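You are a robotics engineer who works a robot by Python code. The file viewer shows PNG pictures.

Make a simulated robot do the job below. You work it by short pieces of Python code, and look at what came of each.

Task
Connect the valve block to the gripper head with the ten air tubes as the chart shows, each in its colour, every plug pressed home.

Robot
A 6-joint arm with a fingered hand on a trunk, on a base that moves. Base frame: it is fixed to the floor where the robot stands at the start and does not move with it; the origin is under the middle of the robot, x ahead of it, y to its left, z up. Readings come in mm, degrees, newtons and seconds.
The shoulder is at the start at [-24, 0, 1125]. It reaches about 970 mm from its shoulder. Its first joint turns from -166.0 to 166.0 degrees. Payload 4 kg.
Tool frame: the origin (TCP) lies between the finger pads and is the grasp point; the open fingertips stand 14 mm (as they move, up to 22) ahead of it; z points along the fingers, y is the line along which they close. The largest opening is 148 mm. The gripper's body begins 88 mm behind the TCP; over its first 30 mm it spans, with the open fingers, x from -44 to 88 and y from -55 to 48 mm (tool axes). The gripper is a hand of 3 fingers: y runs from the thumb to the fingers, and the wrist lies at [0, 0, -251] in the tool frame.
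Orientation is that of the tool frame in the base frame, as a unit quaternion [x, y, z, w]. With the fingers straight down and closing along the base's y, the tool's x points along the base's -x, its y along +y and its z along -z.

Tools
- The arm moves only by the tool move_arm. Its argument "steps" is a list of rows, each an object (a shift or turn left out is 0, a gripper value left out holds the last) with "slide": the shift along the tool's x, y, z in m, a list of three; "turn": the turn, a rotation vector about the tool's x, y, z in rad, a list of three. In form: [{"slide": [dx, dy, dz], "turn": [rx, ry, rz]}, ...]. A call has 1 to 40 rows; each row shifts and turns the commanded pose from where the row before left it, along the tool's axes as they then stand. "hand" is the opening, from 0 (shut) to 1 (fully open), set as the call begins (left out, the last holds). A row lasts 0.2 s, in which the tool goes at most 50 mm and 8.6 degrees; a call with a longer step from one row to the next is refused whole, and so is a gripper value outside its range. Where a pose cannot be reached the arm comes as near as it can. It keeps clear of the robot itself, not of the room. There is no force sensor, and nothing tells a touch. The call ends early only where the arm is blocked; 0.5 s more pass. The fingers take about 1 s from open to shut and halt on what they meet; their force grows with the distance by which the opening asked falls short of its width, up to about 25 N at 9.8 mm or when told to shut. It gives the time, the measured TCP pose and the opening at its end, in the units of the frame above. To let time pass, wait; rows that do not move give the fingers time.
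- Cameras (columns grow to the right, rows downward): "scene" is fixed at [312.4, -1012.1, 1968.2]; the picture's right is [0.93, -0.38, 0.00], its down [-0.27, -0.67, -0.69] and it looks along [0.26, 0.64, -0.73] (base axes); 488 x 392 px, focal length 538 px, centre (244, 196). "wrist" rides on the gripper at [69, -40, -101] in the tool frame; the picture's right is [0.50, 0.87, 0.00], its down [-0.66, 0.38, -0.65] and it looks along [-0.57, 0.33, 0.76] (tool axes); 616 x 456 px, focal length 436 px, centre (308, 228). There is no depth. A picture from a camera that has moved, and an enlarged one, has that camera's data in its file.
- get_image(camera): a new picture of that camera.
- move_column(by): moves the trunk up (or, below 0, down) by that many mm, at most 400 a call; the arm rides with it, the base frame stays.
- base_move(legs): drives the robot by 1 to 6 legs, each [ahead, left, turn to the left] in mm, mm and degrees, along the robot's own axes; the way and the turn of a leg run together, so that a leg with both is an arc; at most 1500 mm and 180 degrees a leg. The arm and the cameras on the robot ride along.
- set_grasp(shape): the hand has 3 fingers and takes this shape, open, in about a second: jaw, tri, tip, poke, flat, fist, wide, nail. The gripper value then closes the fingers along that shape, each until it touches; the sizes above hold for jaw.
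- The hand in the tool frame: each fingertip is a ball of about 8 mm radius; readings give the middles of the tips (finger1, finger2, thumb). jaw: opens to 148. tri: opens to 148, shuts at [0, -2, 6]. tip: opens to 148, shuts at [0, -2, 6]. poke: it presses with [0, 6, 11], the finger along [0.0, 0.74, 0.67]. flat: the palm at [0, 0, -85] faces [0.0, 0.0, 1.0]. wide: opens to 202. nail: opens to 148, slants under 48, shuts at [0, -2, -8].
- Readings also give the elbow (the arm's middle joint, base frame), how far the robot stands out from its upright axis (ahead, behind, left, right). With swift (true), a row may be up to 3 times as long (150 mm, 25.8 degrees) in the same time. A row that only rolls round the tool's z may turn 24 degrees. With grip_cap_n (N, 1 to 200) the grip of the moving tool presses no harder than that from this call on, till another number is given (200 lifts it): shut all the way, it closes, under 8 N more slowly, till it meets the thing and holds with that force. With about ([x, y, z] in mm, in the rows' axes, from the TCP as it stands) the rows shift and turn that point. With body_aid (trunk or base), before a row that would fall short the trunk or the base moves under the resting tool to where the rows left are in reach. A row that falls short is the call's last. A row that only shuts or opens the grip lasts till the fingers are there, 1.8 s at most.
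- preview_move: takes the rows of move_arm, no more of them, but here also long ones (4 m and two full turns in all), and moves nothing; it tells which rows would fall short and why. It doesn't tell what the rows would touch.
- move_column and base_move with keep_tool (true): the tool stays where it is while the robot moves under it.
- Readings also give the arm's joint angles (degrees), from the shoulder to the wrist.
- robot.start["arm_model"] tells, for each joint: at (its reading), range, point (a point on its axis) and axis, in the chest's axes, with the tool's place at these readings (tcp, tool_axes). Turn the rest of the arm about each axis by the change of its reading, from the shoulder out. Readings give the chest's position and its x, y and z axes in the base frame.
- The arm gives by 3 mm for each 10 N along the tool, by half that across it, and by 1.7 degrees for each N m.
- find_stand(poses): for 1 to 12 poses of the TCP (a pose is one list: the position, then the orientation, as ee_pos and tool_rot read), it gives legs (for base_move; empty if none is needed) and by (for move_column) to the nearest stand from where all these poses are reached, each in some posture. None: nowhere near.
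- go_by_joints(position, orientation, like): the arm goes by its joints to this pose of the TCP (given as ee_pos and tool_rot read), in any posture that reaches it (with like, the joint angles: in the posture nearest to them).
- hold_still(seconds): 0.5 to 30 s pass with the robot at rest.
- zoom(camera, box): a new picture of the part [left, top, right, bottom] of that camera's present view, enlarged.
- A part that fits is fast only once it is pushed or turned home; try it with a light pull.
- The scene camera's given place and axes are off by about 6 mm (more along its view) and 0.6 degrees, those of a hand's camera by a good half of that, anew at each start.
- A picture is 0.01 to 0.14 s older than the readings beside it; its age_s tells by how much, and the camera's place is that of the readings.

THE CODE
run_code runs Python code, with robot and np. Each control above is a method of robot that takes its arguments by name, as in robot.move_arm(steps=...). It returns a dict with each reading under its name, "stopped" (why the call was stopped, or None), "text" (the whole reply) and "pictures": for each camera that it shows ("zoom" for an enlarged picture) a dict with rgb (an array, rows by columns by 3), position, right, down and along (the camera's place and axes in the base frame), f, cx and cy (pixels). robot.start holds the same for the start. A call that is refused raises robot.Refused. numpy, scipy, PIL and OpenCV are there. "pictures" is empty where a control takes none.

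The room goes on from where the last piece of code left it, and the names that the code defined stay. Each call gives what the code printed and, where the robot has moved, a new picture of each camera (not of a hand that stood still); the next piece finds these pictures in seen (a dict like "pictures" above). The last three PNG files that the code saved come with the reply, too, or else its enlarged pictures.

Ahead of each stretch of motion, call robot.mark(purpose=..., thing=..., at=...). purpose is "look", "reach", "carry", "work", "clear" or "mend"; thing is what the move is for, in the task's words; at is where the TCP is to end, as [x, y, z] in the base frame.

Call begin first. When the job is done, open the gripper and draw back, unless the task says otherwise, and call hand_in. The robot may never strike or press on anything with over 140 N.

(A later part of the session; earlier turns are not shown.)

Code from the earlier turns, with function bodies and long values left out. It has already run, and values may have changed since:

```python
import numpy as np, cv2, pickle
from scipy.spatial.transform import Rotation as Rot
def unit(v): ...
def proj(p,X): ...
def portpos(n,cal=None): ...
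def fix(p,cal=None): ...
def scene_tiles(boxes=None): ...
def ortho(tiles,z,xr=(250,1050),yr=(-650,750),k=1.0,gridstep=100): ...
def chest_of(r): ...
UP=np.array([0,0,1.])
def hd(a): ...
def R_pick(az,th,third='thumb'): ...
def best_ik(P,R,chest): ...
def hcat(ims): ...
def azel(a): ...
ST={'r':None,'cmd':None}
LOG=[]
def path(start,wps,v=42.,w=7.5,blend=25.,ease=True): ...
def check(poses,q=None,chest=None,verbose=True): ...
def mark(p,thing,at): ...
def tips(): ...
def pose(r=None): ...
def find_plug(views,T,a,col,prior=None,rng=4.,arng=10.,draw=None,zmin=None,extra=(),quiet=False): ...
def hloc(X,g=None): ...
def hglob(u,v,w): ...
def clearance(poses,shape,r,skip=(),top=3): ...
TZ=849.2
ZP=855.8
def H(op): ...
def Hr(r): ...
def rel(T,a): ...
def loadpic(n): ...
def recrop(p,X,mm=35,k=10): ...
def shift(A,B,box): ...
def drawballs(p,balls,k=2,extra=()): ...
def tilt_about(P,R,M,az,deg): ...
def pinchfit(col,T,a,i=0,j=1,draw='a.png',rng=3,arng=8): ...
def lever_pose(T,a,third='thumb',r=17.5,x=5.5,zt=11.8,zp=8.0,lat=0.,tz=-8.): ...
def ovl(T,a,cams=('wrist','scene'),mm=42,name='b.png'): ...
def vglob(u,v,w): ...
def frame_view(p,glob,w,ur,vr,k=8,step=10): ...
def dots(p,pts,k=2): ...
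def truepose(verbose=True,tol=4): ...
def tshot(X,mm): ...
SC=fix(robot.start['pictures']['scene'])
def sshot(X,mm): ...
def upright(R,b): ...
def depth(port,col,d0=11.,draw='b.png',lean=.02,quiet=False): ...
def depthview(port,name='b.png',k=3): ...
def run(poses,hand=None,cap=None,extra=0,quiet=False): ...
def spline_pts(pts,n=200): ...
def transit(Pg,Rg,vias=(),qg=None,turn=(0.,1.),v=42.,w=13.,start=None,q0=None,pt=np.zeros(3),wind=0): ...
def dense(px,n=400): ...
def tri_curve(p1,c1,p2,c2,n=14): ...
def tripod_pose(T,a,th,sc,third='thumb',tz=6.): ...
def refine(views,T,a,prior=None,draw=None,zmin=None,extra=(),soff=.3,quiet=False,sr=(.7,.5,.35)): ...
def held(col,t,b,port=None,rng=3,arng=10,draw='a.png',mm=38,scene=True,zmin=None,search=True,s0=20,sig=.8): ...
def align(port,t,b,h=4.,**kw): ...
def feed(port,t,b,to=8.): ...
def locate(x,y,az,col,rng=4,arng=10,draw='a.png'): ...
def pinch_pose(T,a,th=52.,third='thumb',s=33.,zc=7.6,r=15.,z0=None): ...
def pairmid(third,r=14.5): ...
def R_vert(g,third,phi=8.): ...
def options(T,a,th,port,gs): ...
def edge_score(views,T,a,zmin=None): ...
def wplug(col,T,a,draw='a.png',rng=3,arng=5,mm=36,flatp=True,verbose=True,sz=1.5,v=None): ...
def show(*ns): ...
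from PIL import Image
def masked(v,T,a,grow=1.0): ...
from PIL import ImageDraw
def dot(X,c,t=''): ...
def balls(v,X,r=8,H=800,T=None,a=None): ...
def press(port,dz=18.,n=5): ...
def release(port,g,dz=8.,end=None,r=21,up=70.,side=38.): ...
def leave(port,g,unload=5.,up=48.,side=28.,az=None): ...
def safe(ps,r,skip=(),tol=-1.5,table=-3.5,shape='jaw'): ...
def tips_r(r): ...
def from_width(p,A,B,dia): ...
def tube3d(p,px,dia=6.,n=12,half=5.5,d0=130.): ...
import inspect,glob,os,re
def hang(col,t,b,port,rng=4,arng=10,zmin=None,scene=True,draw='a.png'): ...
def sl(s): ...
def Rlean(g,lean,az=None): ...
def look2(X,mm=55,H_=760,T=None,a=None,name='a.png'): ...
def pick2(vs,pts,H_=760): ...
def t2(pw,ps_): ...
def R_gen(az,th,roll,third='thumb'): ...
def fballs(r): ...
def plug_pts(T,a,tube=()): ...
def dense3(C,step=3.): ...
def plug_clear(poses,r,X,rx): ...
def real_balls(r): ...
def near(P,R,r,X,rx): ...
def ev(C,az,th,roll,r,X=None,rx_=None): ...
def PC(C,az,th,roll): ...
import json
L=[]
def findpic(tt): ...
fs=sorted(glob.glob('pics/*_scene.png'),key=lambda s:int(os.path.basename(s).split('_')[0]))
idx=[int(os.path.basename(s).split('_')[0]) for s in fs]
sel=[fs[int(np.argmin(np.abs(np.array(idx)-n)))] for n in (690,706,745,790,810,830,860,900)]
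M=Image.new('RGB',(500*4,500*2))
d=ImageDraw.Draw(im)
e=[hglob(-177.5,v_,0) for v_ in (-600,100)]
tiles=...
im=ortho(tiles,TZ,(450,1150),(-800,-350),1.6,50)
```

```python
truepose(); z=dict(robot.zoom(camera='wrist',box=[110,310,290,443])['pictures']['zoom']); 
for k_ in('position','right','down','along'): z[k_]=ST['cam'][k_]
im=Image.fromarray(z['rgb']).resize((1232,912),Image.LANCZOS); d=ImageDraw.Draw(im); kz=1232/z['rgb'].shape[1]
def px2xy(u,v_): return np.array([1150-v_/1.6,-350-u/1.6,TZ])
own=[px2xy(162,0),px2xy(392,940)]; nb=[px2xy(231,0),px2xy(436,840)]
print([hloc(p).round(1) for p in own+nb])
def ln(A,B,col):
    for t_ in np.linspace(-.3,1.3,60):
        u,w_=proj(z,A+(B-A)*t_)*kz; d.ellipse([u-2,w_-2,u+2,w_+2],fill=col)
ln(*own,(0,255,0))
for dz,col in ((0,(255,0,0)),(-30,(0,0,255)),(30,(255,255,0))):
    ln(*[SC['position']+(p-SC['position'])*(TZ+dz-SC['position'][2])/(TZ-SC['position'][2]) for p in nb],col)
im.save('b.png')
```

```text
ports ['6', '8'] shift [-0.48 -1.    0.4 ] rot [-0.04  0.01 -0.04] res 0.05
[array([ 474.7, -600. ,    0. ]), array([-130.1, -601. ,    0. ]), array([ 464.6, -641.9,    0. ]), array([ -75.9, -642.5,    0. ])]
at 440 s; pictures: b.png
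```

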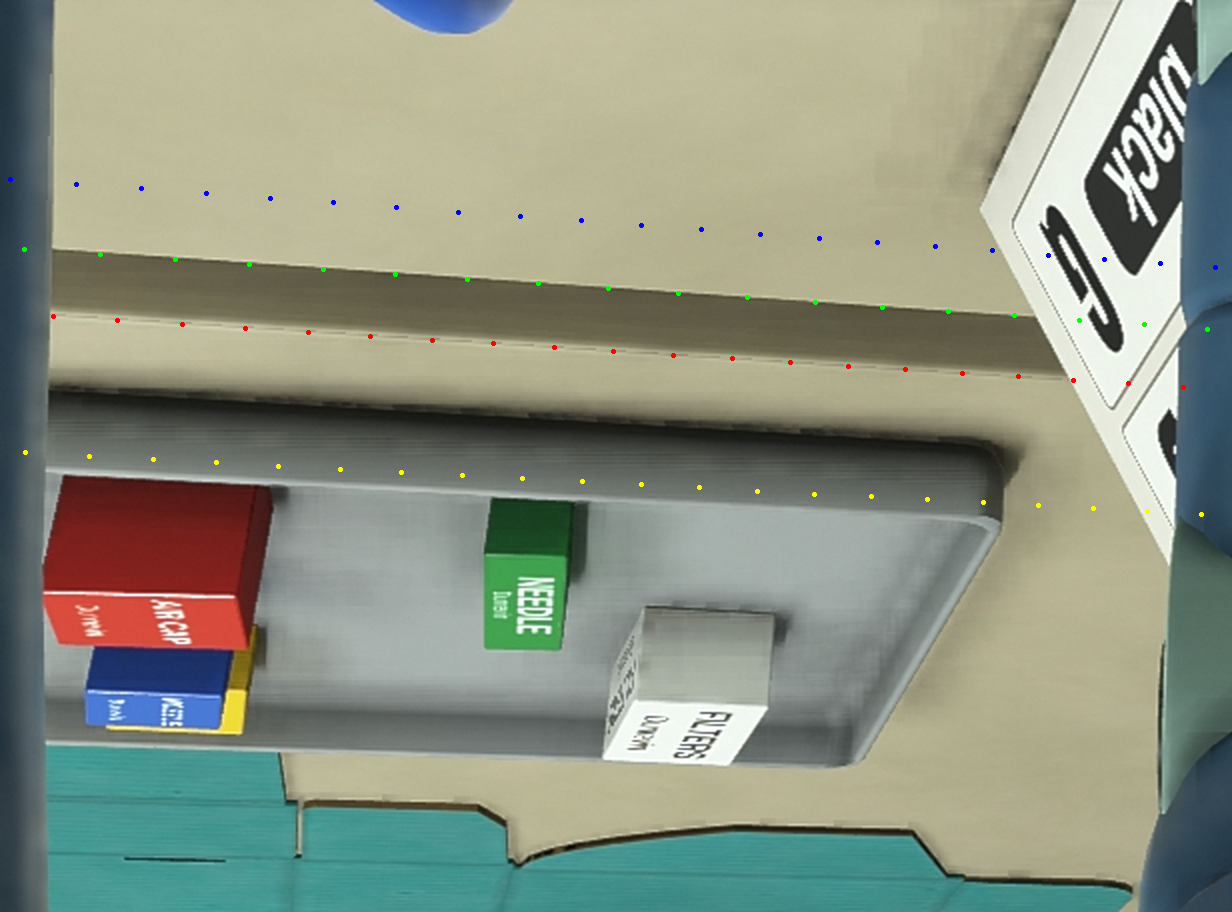

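```python
T,a=locate(573,-256,75,'black',draw='a.png'); T2,a2=locate(588,-269,88,'black',draw='b.png')
d=T2-a2*43-(T-a*43); print('twin lateral',d@hd(azel(a)[0]-90),'along',d@a)
ch=chest_of(ST['r']); print(np.round(ST['r']['joint angles']))
for t3 in ('thumb','f1','f2'):
    P_,R_=pinch_pose(T,a,55,t3,s=43.5,zc=8,r=12.5); q_,e=best_ik(P_,R_,ch); print(t3,'pinch',q_.round(),round(e,1),clearance([(P_,R_)],'jaw',16,top=2))
    R_=R_pick(185,32,t3); P_=hglob(-235,-240,-15); q_,e=best_ik(P_,R_,ch); print('   edge',q_.round(),round(e,1),clearance([(P_,R_)],'jaw',16,top=2))
    R_,b_=R_vert(280,t3,25); P_=portpos('G')+UP*60; q_,e=best_ik(P_,R_,ch); print('   G',q_.round(),round(e,1),clearance([(P_,R_)],'jaw',10,top=2))
print(ST['r']['text'][:900])
```

```text
refined [ 573.97 -257.59  855.75] (76.9, -0.1) n 162 inl 91 med 0.102 off [0. 0.] sd [0.03 0.04 0.03]
refined [ 588.41 -270.15  855.79] (86.5, -0.0) n 154 inl 95 med 0.072 off [0. 0.] sd [0.02 0.04 0.03]
twin lateral 24.03297008067734 along -8.376222552273552
[-28.  39.   0.  63. -16.  72.  47.]
thumb pinch [ 48.  43.   0. 128.  68.  62.   2.] 0.0 [('table', (-4.6, 'f10', 0)), ('tabR', (110.8, 'th0', 0))]
   edge [  8.  32.   0. 143.   2.  29.  -2.] 0.0 [('table', (0.5, 'f12', 0)), ('bar', (78.0, 'palm', 0))]
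   G [-36.  21.   0. 114. -27.  59. 148.] 0.0 [('plugE', (28.0, 'th1', 0)), ('fitG', (39.7, 'th0', 0))]
f1 pinch [  48.   43.    0.  128.   68.   62. -118.] 0.0 [('table', (-4.6, 'th0', 0)), ('tabR', (110.8, 'f10', 0))]
   edge [   8.   32.    0.  143.    2.   29. -122.] 0.0 [('table', (0.5, 'f22', 0)), ('bar', (78.0, 'palm', 0))]
   G [-36.  21.   0. 114. -27.  59.  28.] 0.0 [('plugE', (28.0, 'f11', 0)), ('fitG', (39.7, 'f10', 0))]
f2 pinch [ 48.  43.   0. 128.  68.  62. 122.] 0.0 [('table', (-15.6, 'cam', 0)), ('tabR', (110.8, 'f20', 0))]
   edge [  8.  32.   0. 143.   2.  29. 118.] 0.0 [('table', (0.5, 'th2', 0)), ('bar', (78.0, 'palm', 0))]
   G [-36.  21.   0. 114. -27.  59. -92.] 0.0 [('plugE', (28.0, 'f21', 0)), ('fitG', (39.7, 'f20', 0))]
time: 440.2
ee_pos: [735.3, 88.8, 1040.1]
tool_rot: [0.706, 0.701, -0.012, 0.103]
grip_width: 26.9
shape: jaw
fingertips: [[18.1, 10.7, 6.3], [-18.0, 10.8, 6.6], [-0.7, -20.8, 6.2]]
joint angles: [-28.4, 39.2, 0.0, 63.2, -16.2, 72.5, 47.0]
elbow: [452.7, -98.3, 1362.9]
joints allow a turn about the tool's z of: [120.0, -220.0]
trunk travel left (down, up): [-277.0, 39.0]
robot x, y, heading: [239.9, -277.7, 13.3]
stands out: [609.0, 276.0, 367.0, 260.0]
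chest position: [191.7, -289.6, 1131.5]
chest axes: [[0.9651, 0.2276, -0.1297], [-0.2296, 0.9733, 0.0], [0.1262, 0.0298, 0.9916]]
at 440 s; pictures: a.png, b.png
```

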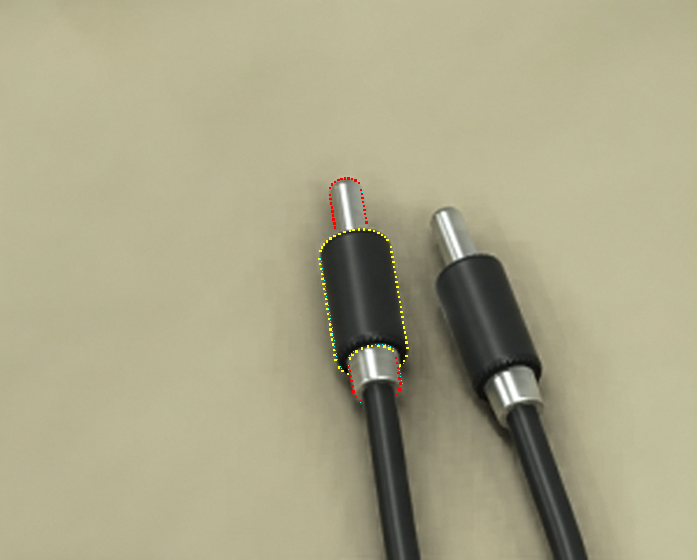

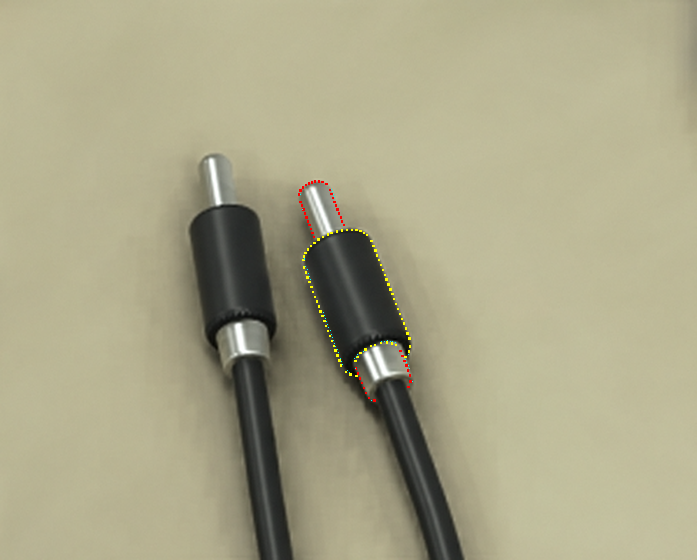

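```python
ST['cmd']=pose()
Ph,Rh=pinch_pose(T,a,55,'thumb',s=62,zc=8+16,r=12.5)
ps=safe(transit(Ph,Rh,[np.array([785,50,1085.]),np.array([795,-80,1110.]),np.array([690,-240,1040.]),Ph+[10,-5,50]],turn=(.25,.9),v=48,w=11),18,table=-5)
mark('reach','black plug of tube 10-G',Ph); run(ps,hand=Hr(18),extra=1)
Ts,as_=T.copy(),a.copy()
T,a=wplug('black',T,a)
```

```text
transit rows 23 roll 108.0 end [ 51.  41.   0. 127.  64.  63.   5.] min [-28.  11.   0.  57. -16.  45.   5.] max [ 51.  41.   0. 128.  64.  77.  47.] step 11.0
[('table', (10.6, 'f10', 22)), ('plug5', (40.8, 'th0', 0)), ('plug7', (67.3, 'f20', 0)), ('fit5', (74.8, 'th0', 0))]
t 445.1 P [ 558.05 -317.38  882.32] dP [-1.73  1.34  0.96] dR [ 0.02 -0.01  0.26] w 18.4 tips [[14.8, 8.6, 6.2], [-14.4, 9.2, 6.6], [-0.3, -17.9, 5.7]] q [ 51.  41.   0. 128.  64.  63.   4.]
[(80.6, 1.4), (80.6, 1.4), (80.6, 1.4), (80.6, 1.4), (80.6, 1.4)]
plug [ 574.28 -257.91  856.95] (77.6, -0.4) offset [ 0.59 -0.39  1.37]
f1: s 61.6 lat -11.7 up 14.4 z 22.5 | f2: s 61.4 lat 17.5 up 13.6 z 21.8 | th: s 46.9 lat 3.3 up 36.5 z 44.5 r [17.1 17.1 17.9] tz [6.2 6.6 5.7]
at 445 s; pictures: scene, wrist, a.png
```

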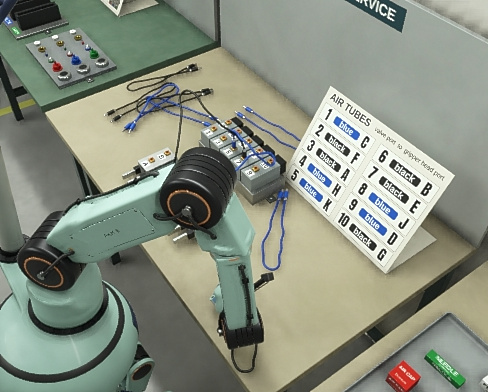

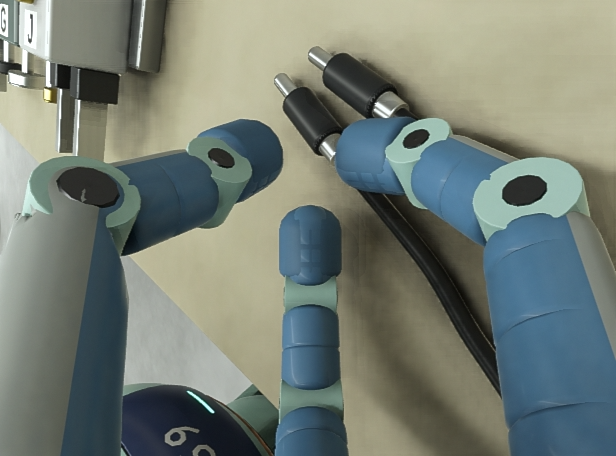

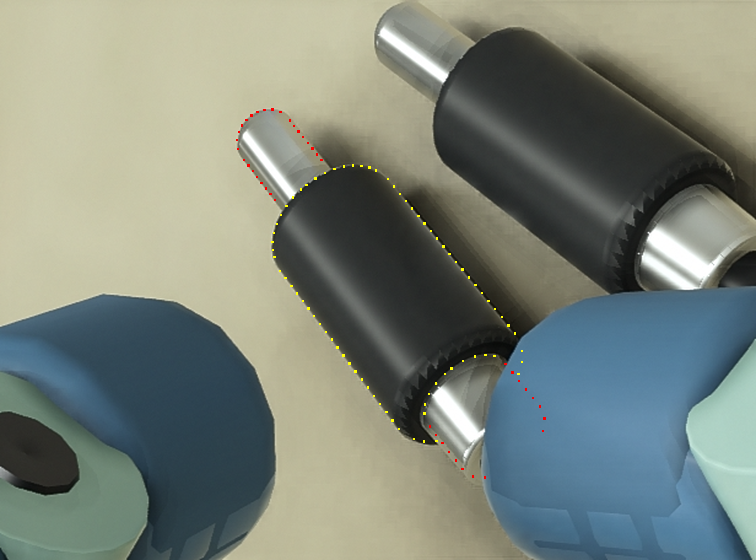

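```python
a=unit(a*[1,1,0]); T[2]=ZP; ST['cmd']=pose()
ps=[pinch_pose(T,a,55,'thumb',s=s_,zc=z_,r=12.5) for s_,z_ in ((62,19),(61,13.5),(56,11.3),(50,11),(45,10.8),(43.5,10.5))]
mark('reach','black plug of tube 10-G',ps[-1][0]); run(ps,extra=1)
T1,a1=wplug('black',T,a,draw='a.png')
```

```text
t 446.9 P [ 565.57 -304.11  869.1 ] dP [ 0.81 -2.97  1.24] dR [-0.41 -0.5  -0.08] w 19.4 tips [[13.6, 6.7, 4.1], [-16.4, 8.9, 5.8], [-0.3, -17.9, 5.7]] q [ 48.  42.   0. 127.  67.  62.   3.]
[(67.9, 0.7), (67.9, 0.8), (67.8, 0.8), (67.8, 0.8), (67.8, 0.8)]
plug [ 576.5  -256.67  856.33] (74.9, -0.5) offset [1.07 1.52 0.75]
f1: s 48.6 lat -15.5 up 4.6 z 12.2 | f2: s 49.8 lat 14.4 up 1.6 z 9.1 | th: s 33.9 lat -0.7 up 23.8 z 31.2 r [15.2 18.7 17.9] tz [4.1 5.8 5.7]
at 447 s; pictures: scene, wrist, a.png
```

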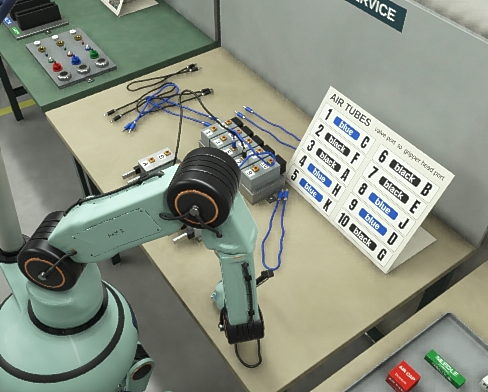

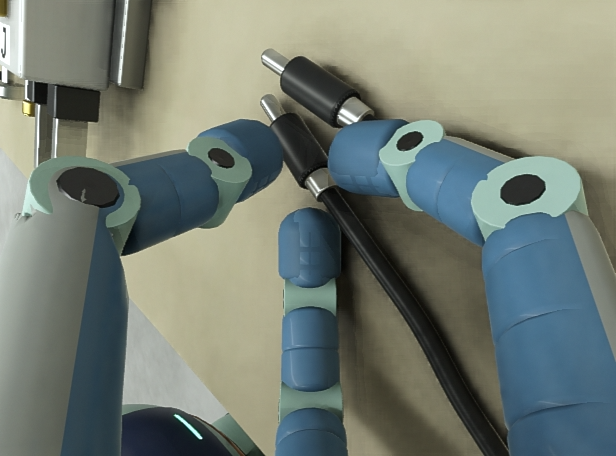

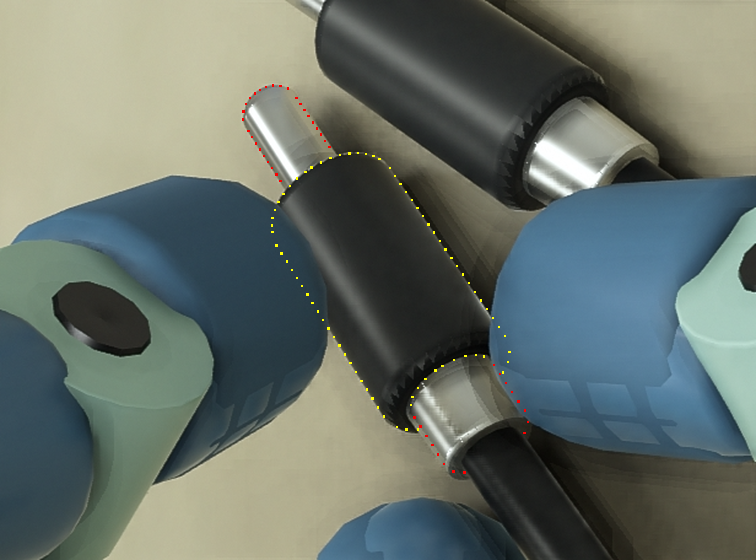

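```python
T,a=T1.copy(),unit(a1*[1,1,0]); T[2]=ZP; ST['cmd']=pose(); L_=hd(azel(a)[0]+90)
ps=[pinch_pose(T+L_*l_,a,th_,'thumb',s=s_,zc=z_,r=12.5) for l_,th_,s_,z_ in ((1.5,52,47,12.5),(5,48,45,11.5),(8,48,44,10.3),(6,48,44,9.8))]
mark('reach','black plug of tube 10-G',ps[-1][0]); run(ps,extra=1)
T1,a1=wplug('black',T+L_*2,a,draw='a.png',rng=4,arng=8)
```

```text
t 448.4 P [ 561.27 -297.08  868.6 ] dP [1.98 0.27 1.41] dR [-0.04 -0.48 -0.23] w 19.8 tips [[19.5, 7.4, 6.9], [-16.4, 8.9, 5.8], [-0.3, -17.9, 5.7]] q [ 46.  38.   0. 132.  71.  55.   3.]
[(78.0, 0.3), (78.0, 0.3), (78.0, 0.3), (78.0, 0.3), (78.0, 0.3)]
plug [ 576.59 -254.68  855.93] (74.6, -0.4) offset [1.91 1.5  0.31]
f1: s 44.7 lat -16.1 up 2.4 z 9.4 | f2: s 46.6 lat 19.8 up 1.7 z 8.8 | th: s 28.9 lat 3.9 up 22.0 z 28.9 r [20.9 18.7 17.9] tz [6.9 5.8 5.7]
at 448 s; pictures: scene, wrist, a.png
```

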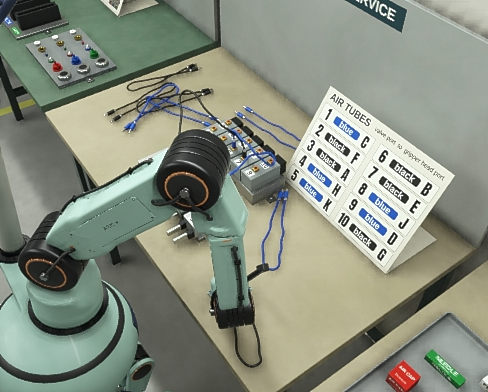

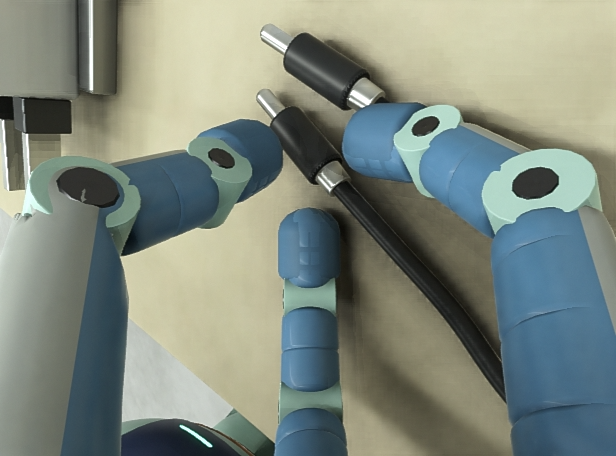

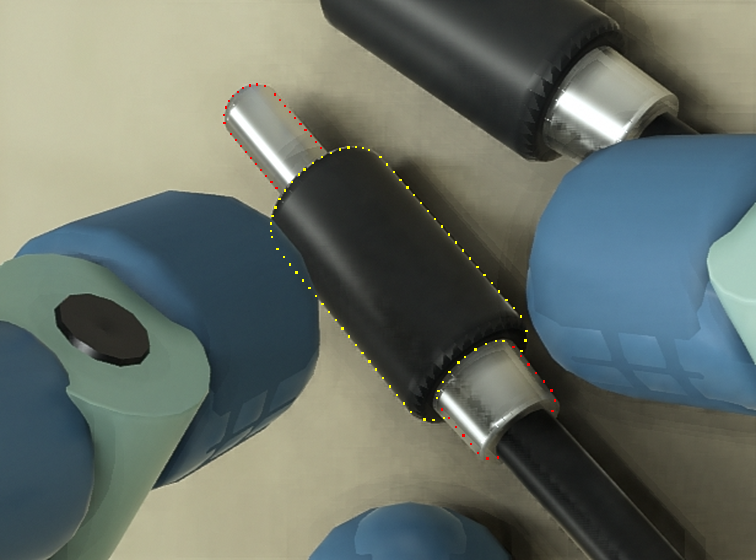

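```python
Pc,Rc=ST['cmd']; run([(Pc-UP*.5,Rc),(Pc-UP*1.2,Rc)],hand=H(5),cap=5,extra=3)
T1,a1=wplug('black',T1+L_*3,a,draw='a.png',rng=4,arng=8)
```

```text
t 450.4 P [ 559.62 -297.48  865.1 ] dP [ 0.33 -0.13 -0.89] dR [0.58 0.26 0.03] w 6.8 tips [[12.6, 3.5, 4.6], [-7.4, 3.5, 3.6], [0.4, -7.0, 5.1]] q [ 46.  38.   0. 132.  71.  55.   4.]
[(43.9, 1.1), (43.9, 1.1), (43.9, 1.1), (43.9, 1.1), (43.9, 1.1)]
plug [ 575.58 -256.98  856.66] (74.7, -0.8) offset [ 1.82 -3.06  1.09]
f1: s 42.1 lat -7.8 up 2.1 z 10.1 | f2: s 43.0 lat 12.1 up 2.9 z 10.9 | th: s 35.0 lat 4.3 up 9.8 z 17.8 r [13.1  8.2  7. ] tz [4.6 3.6 5.1]
at 450 s; pictures: scene, wrist, a.png
```

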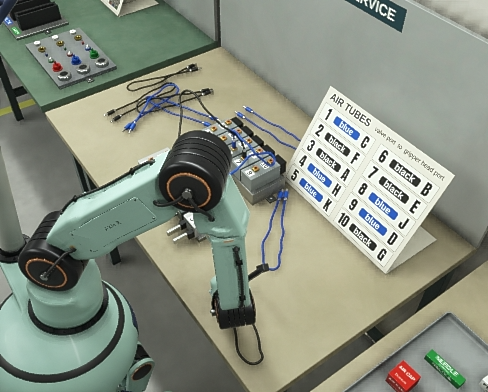

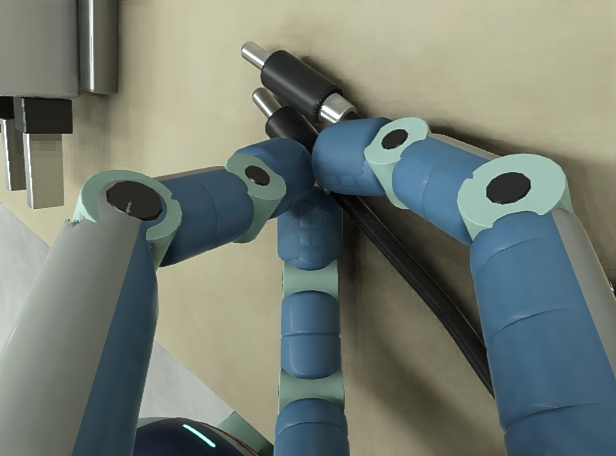

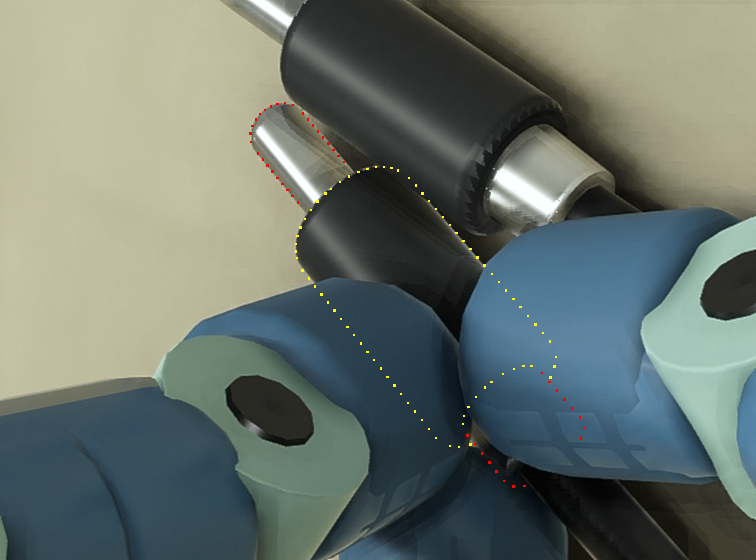

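```python
z=fix(robot.zoom(camera='scene',box=[0,230,200,391])['pictures']['zoom']); im=Image.fromarray(z['rgb']).resize((1220,980),Image.LANCZOS); d=ImageDraw.Draw(im); kz=1220/z['rgb'].shape[1]
ch=chest_of(ST['r']); print(ch)
for dz,r_,col in ((-150,100,(255,0,0)),(-300,130,(0,0,255)),(-400,130,(255,0,255))):
    for t_ in np.linspace(0,2*np.pi,80):
        u,w_=proj(z,ch[0]+ch[1]@np.array([r_*np.cos(t_),r_*np.sin(t_),dz]))*kz; d.ellipse([u-2,w_-2,u+2,w_+2],fill=col)
for p in (hglob(-280,-238,-35),hglob(-242,-238,-18),hglob(-177.5,-238,0)):
    u,w_=proj(z,p)*kz; d.ellipse([u-4,w_-4,u+4,w_+4],fill=(0,160,0))
im.save('b.png')
wv=fix(loadpic([l[0] for l in L][-1])) if False else None
import glob
fs=sorted(glob.glob('pics/*_wrist.json'),key=lambda s:int(os.path.basename(s).split('_')[0])); L=[(os.path.basename(f)[:-5],np.array(json.load(open(f))['position']),0) for f in fs]
print(findpic(278),findpic(339)); 
hcat([Image.open(f'pics/{findpic(t_)[0]}.png').convert('RGB').resize((924,684)) for t_ in (278,339)]).save('c.png')
```

```text
(array([ 191.5, -290.6, 1131.8]), array([[ 0.97, -0.23,  0.13],
       [ 0.23,  0.97,  0.03],
       [-0.13,  0.  ,  0.99]]))
['993_wrist'] ['1129_wrist', '1130_wrist', '1133_wrist']
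at 450 s; pictures: b.png, c.png
```

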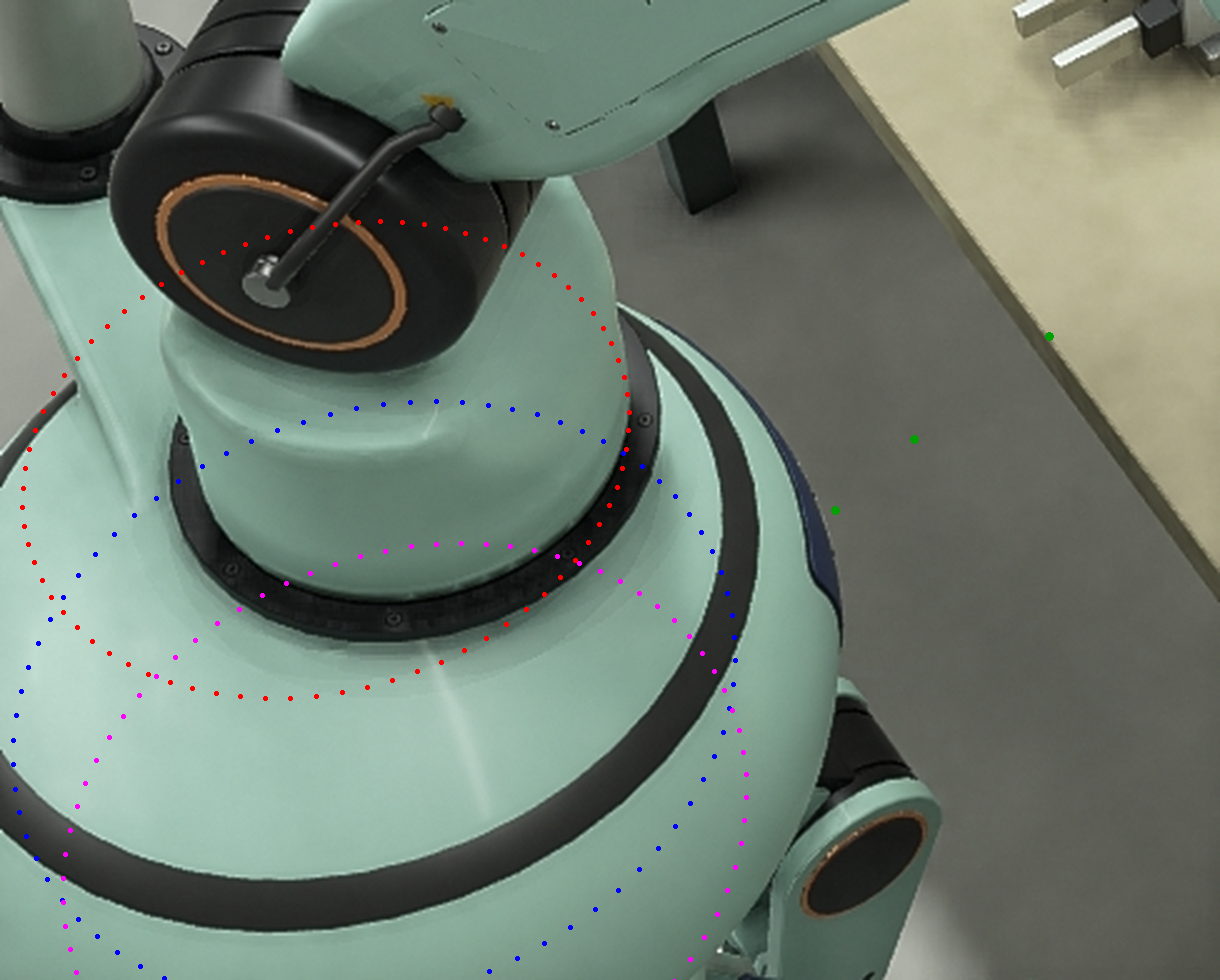

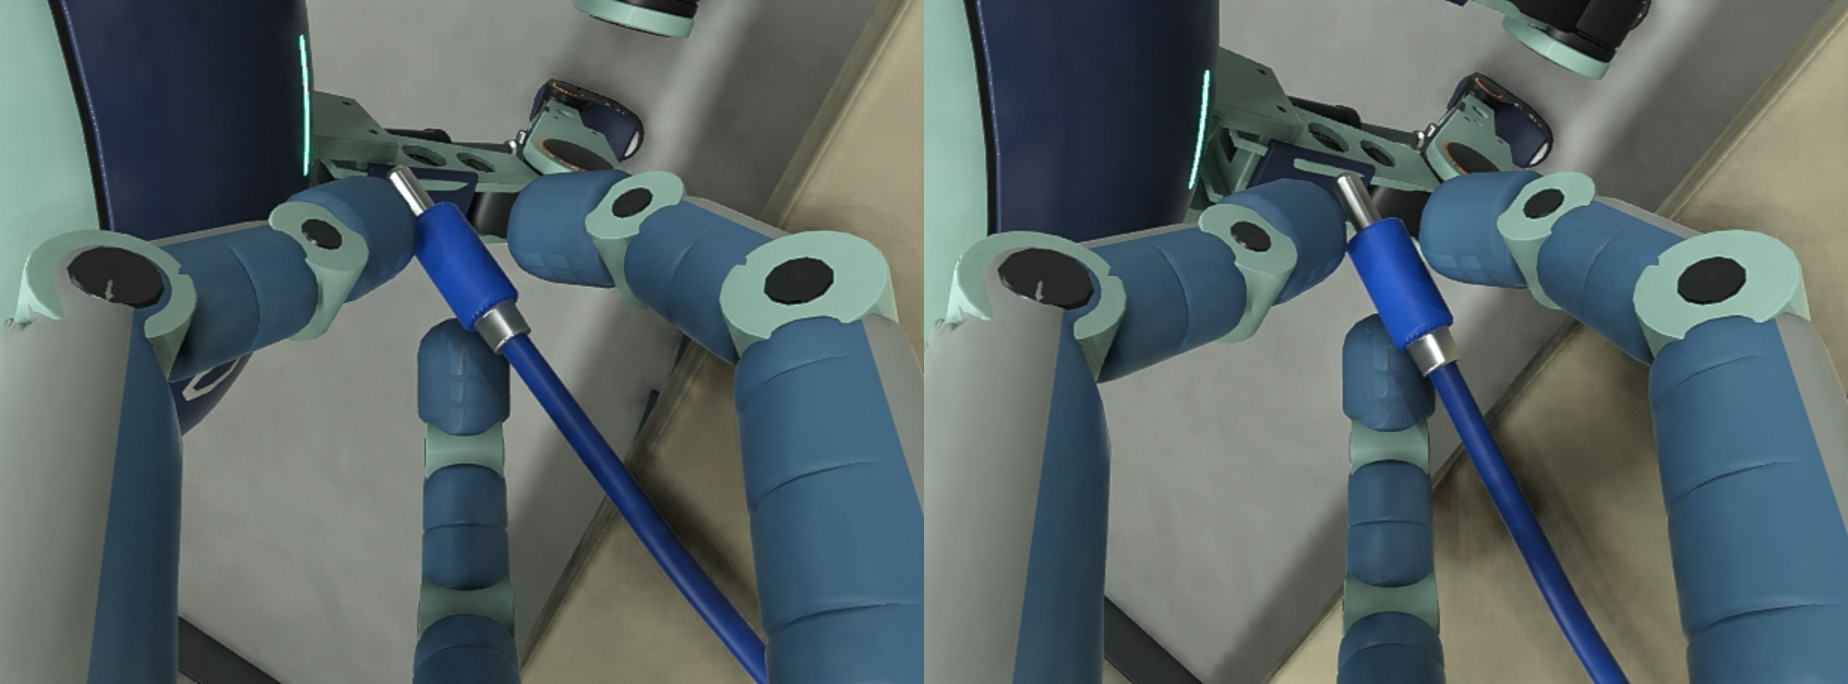

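```python
P,R=pose(); ST['cmd']=(P,R); mt=np.array([1.,4.5,5.]); M=P+R@mt; print(M,M[2]-TZ,hloc(M))
def slide_pose(x,y,az,th,z=None,third='thumb'):
    R2=R_pick(az,th,third); return np.array([x,y,M[2] if z is None else TZ+z])-R2@mt,R2
def hxy(u,v_): return hglob(u,v_,0)[:2]
wps=[(561,-275,85,47),(560,-245,100,46),(551,-222,128,45),(*hxy(-85,-232),160,45),(*hxy(-125,-236),174,45),(*hxy(-165,-237),180,45)]
ps=path(ST['cmd'],[slide_pose(*w_) for w_ in wps],v=24,w=8)
print([round(float((p_+r_@mt)[2]-TZ),1) for p_,r_ in ps]); check(ps); safe(ps,12,table=-6)
mark('carry','black plug of tube 10-G',ps[-1][0]); run(ps,extra=1)
v=sshot(np.array([520,-300,860.]),240); Image.fromarray(v['rgb']).resize((996,800),Image.LANCZOS).save('c.png')
```

```text
[ 560.73 -296.99  858.41] 9.208207480607257 [ -61.47 -311.02    9.21]
[9.2, 9.2, 9.2, 9.2, 9.2, 9.2, 9.2, 9.2, 9.2, 9.2, 9.2, 9.2, 9.2, 9.2, 9.2, 9.2]
rows 16 ik err 0.0 end [  8.  37.   0. 123.   5.  58.   0.] min [  8.  37.   0. 111.   5.  55.   0.] max [ 46.  41.   0. 132.  71.  66.  12.] step 5.0
[('table', (-3.2, 'f10', 0)), ('tabR', (35.0, 'f12', 11)), ('plate', (42.0, 'f12', 13)), ('carrier', (50.3, 'f12', 13))]
t 454.1 P [ 443.71 -246.85  865.95] dP [0.69 3.65 0.82] dR [ 0.28 -0.02 -0.33] w 6.9 tips [[12.6, 3.5, 4.6], [-7.4, 3.5, 3.6], [0.4, -7.0, 5.1]] q [  8.  36.   0. 123.   6.  58.   0.]
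at 454 s; pictures: scene, wrist, c.png
```

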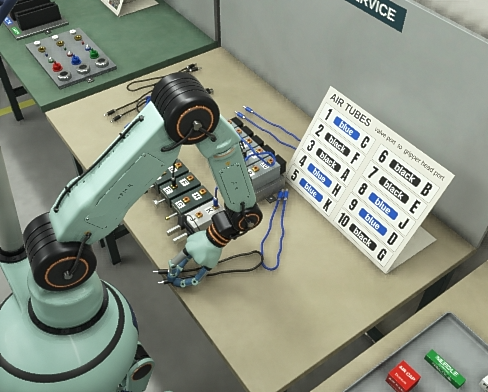

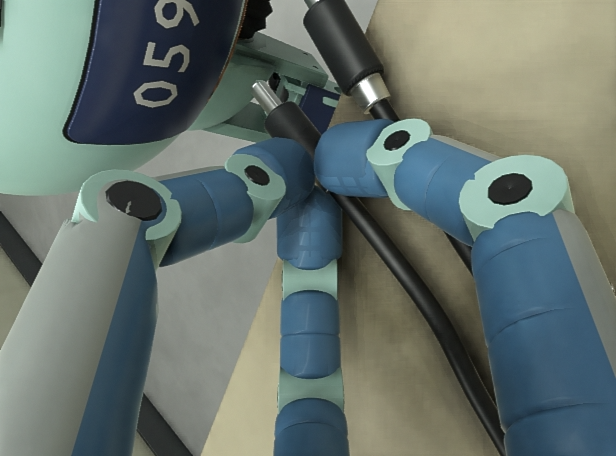

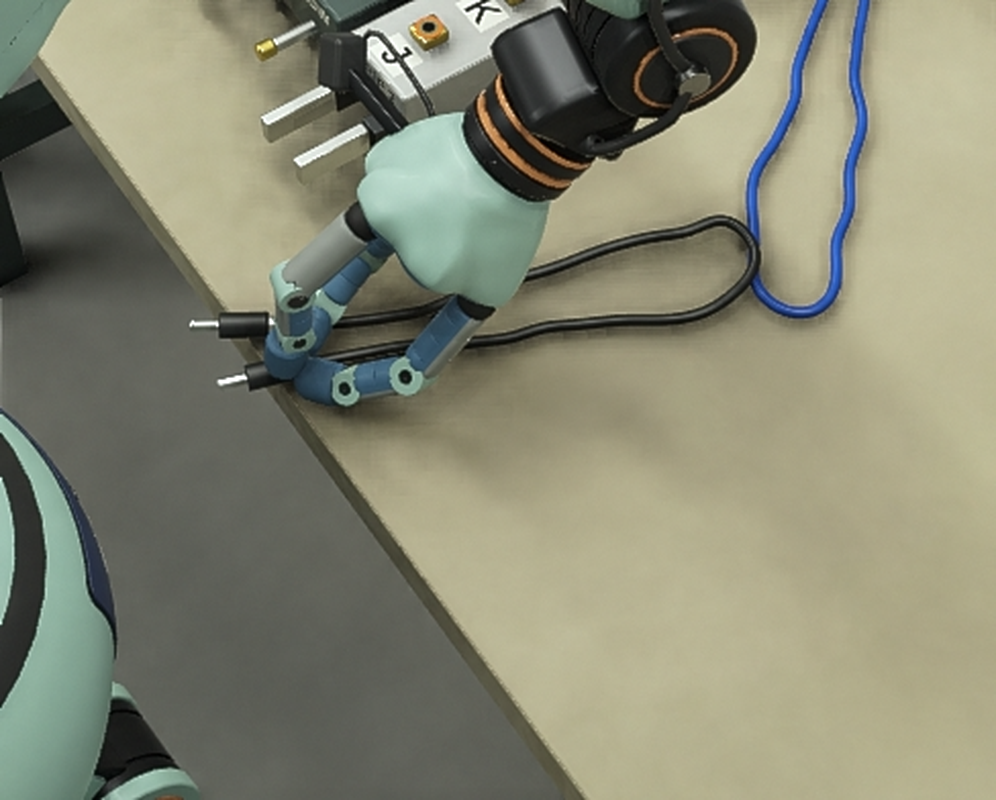

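```python
P,R=pose(); ST['cmd']=(P,R); M=P+R@mt; print(hloc(M))
wps=[(*hxy(-190,-235),182,44,9),(*hxy(-215,-232),183,41,4),(*hxy(-230,-230),183,38,-5)]
ps=path(ST['cmd'],[slide_pose(*w_) for w_ in wps],v=16,w=6); check(ps); safe(ps,12,table=-4)
mark('carry','black plug of tube 10-G',ps[-1][0]); run(ps,extra=1)
Pc,Rc=ST['cmd']; run([(Pc-UP*1.5,Rc),(Pc-UP*3,Rc)],hand=Hr(17),extra=1)
vs=look2(hglob(-215,-225,-5),75); print(hloc(tips()))
```

```text
[-163.45 -233.58   10.03]
rows 6 ik err 0.03 end [  7.  32.   0. 139.   4.  39.  -1.] min [  7.  32.   0. 123.   4.  39.  -1.] max [  8.  36.   0. 139.   6.  58.   0.] step 5.0
[('table', (-2.9, 'f10', 1)), ('bar', (49.8, 'f12', 0)), ('carrier', (56.6, 'f12', 0)), ('plate', (58.8, 'f12', 0))]
t 456.0 P [ 375.28 -260.1   849.79] dP [-2.15 -1.04 -1.12] dR [-0.31  0.26  0.12] w 4.9 tips [[9.0, 6.0, 5.8], [-8.1, 4.2, 6.2], [0.4, -10.1, 5.8]] q [  7.  32.   0. 140.   4.  39.  -1.]
t 457.7 P [ 375.02 -261.74  846.89] dP [-2.41 -2.68 -1.02] dR [-0.31  0.24 -0.04] w 17.3 tips [[14.3, 8.6, 5.8], [-14.0, 8.6, 5.7], [-0.1, -16.5, 6.1]] q [  7.  33.   0. 139.   4.  39.  -1.]
[[-227.87 -219.51  -12.27]
 [-233.06 -247.33  -12.04]
 [-250.08 -229.89    3.12]]
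at 458 s; pictures: scene, wrist, a.png
```

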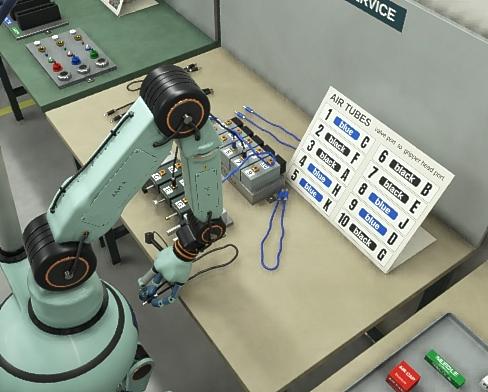

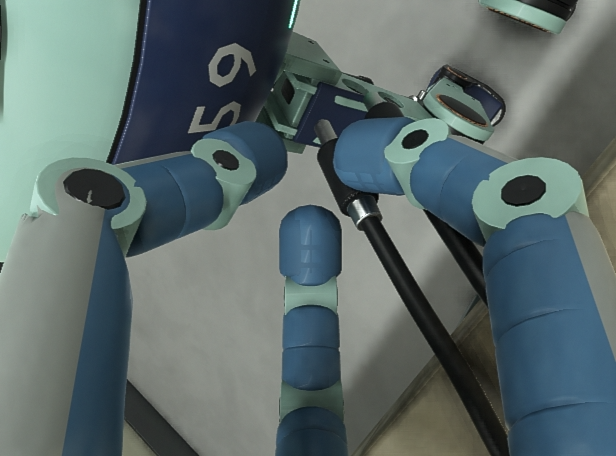

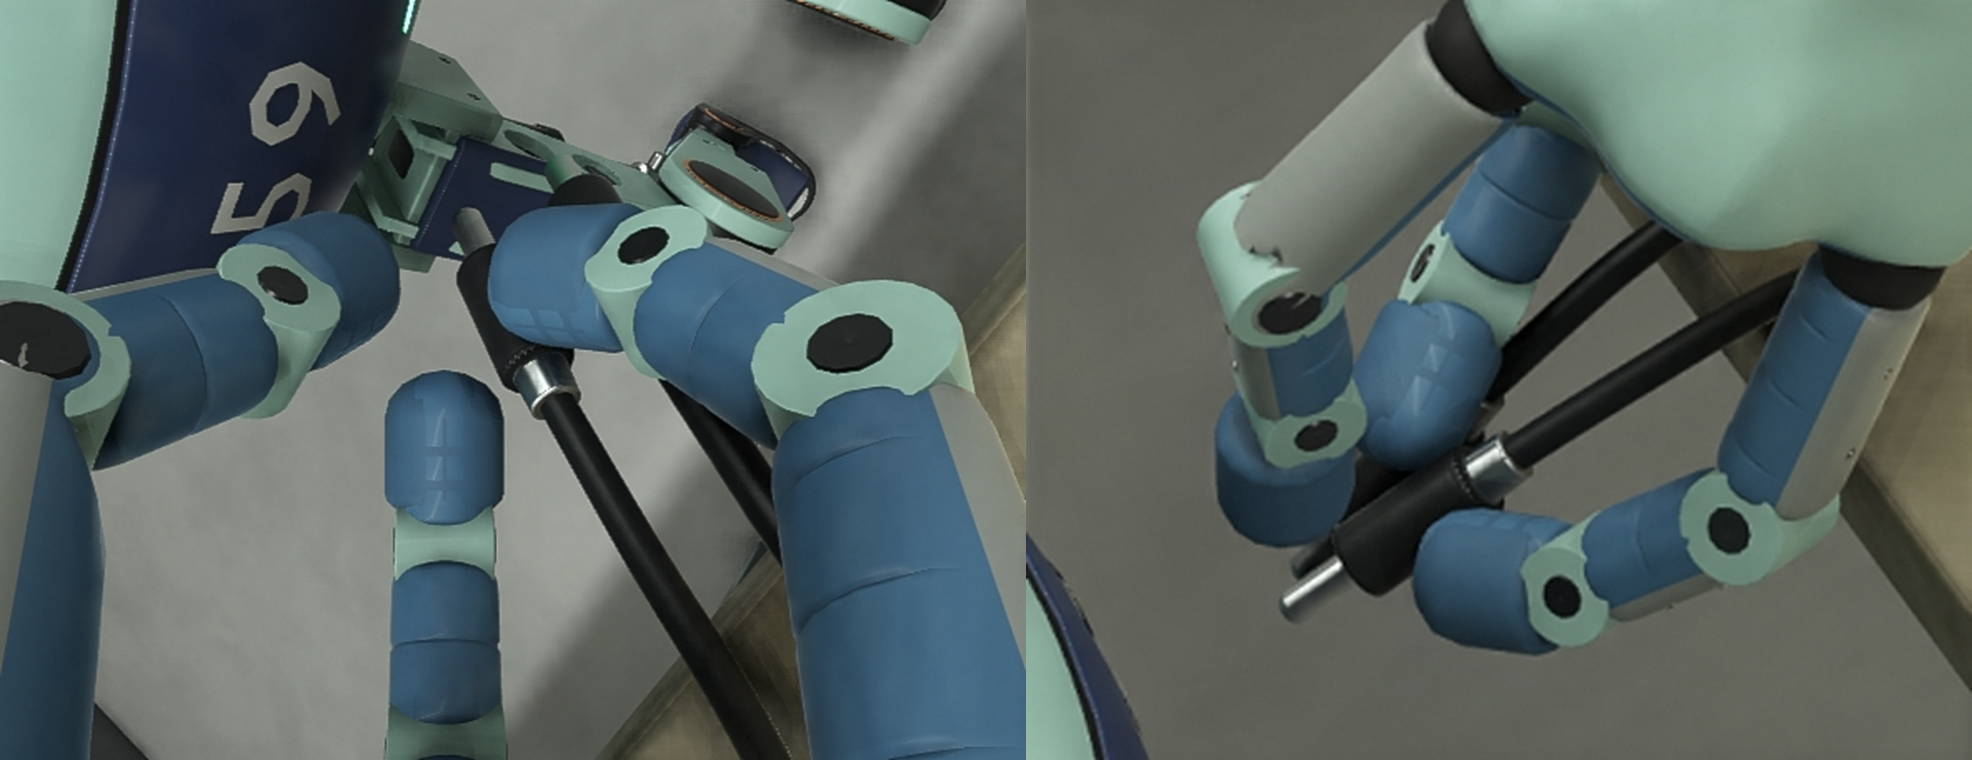

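```python
A,B=pick2(vs,[((468,218),(1290,608)),((555,400),(1512,452))])
a=unit(A-B); T=A; print(np.linalg.norm(A-B))
def fit2(col,T,a,rng=3,arng=8,mm=42,draw='a.png',soff=1.5):
    X=T-a*25; vs=[tshot(X,mm),sshot(X,mm+3)]; ST['vs']=vs
    T,a=find_plug(vs,T,a,col,rng=rng,arng=arng,quiet=True); T,a=refine(vs,T,a,draw=draw,soff=soff)
    print('tip H',hloc(T).round(1),azel(a),'s50',hloc(T-a*50).round(1)); rel(T,a); return T,a
T,a=fit2('black',T,a)
```

```text
[ 352.35 -257.81  814.12] [0.43 0.43]
[ 390.45 -257.98  836.65] [0.38 0.38]
44.25997217027558
refined [ 352.45 -257.47  815.61] (179.6, -29.2) n 257 inl 175 med 0.077 off [-0.88  1.71] sd [0.1  0.17 0.31]
tip H [-254.5 -223.5  -33.6] (179.6, -29.2) s50 [-212.2 -234.    -9.2]
f1: s 32.2 lat -10.3 up 6.5 z -12.3 | f2: s 33.8 lat 17.9 up 5.8 z -12.0 | th: s 23.0 lat 5.2 up 29.2 z 3.1 r [16.7 16.4 16.5] tz [5.8 5.7 6.1]
at 458 s; pictures: a.png
```

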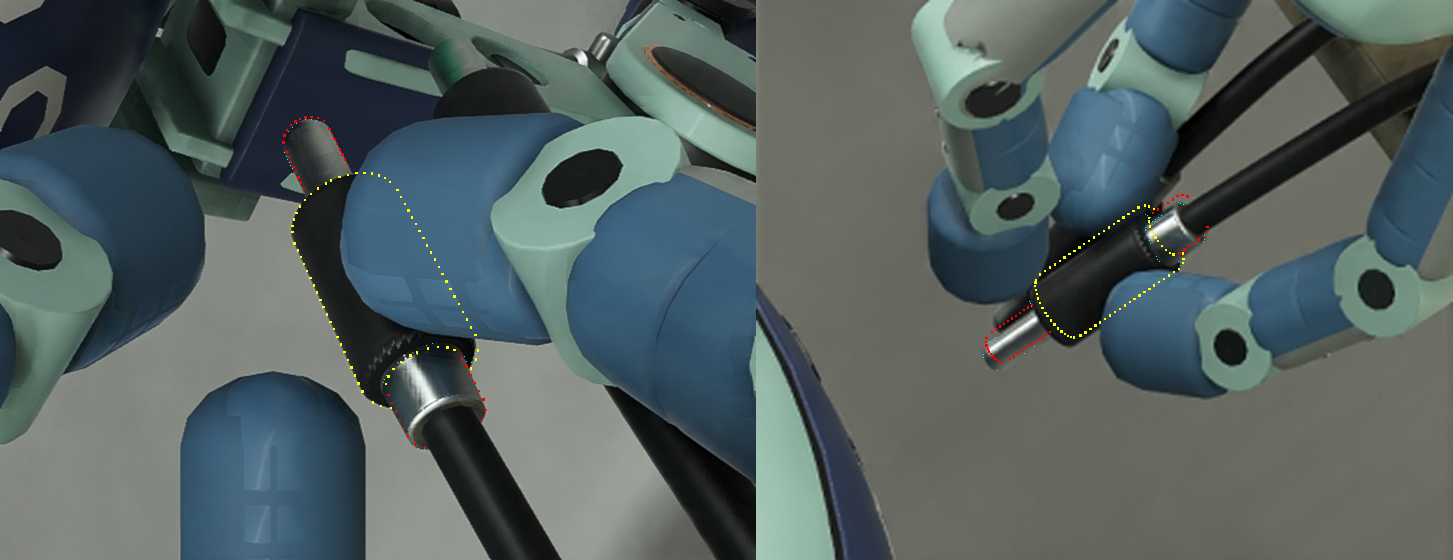

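```python
ST['cmd']=pose(); c_t=np.array([0,0,6.]); Rg=R_pick(186,30,'thumb'); Cg=T-a*46.5-UP*1.0
P,R=pose(); C0=P+R@c_t; print(hloc(C0),hloc(Cg))
Rm=R_pick(185,33,'thumb')
ps=[(C0+UP*3+(Cg-C0)*[.25,.4,0]-R@c_t,R),(Cg+UP*8+(C0-Cg)*[.3,.1,0]-Rm@c_t,Rm),(Cg+UP*5-Rg@c_t,Rg),(Cg+UP*1.5-Rg@c_t,Rg),(Cg-Rg@c_t,Rg)]
print(clearance(ps,'jaw',16.5)); check(ps)
mark('reach','black plug of tube 10-G',ps[-1][0]); run(ps,extra=1); truepose(verbose=False)
T,a=fit2('black',T+UP*2,a,rng=4,arng=10)
```

```text
[-237.28 -232.26   -7.02] [-215.15 -233.28  -11.92]
[('table', (-5.0, 'f11', 4)), ('bar', (60.2, 'f12', 2)), ('carrier', (79.8, 'palm', 4))]
rows 5 ik err 0.02 end [  6.  30.   0. 142.   3.  32.  -1.] min [  6.  29.   0. 139.   3.  32.  -1.] max [  7.  33.   0. 142.   4.  40.  -1.] step 5.0
t 459.7 P [ 394.31 -257.94  846.51] dP [-1.72 -0.53  4.04] dR [ 0.65 -0.18  0.82] w 17.0 tips [[15.0, 3.2, 5.5], [-14.0, 8.6, 5.7], [-0.1, -16.5, 6.1]] q [  6.  29.   0. 142.   3.  32.  -2.]
refined [ 353.76 -260.52  805.35] (-179.4, -33.8) n 284 inl 173 med 0.097 off [-1.19  0.51] sd [0.09 0.17 0.35]
tip H [-254.  -226.7  -43.8] (-179.4, -33.8) s50 [-213.5 -236.1  -16. ]
f1: s 51.8 lat -18.3 up 7.4 z -8.8 | f2: s 56.4 lat 10.0 up 0.4 z -12.1 | th: s 43.8 lat -1.2 up 23.6 z 0.2 r [15.3 16.4 16.5] tz [5.5 5.7 6.1]
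at 462 s; pictures: scene, wrist, a.png
```

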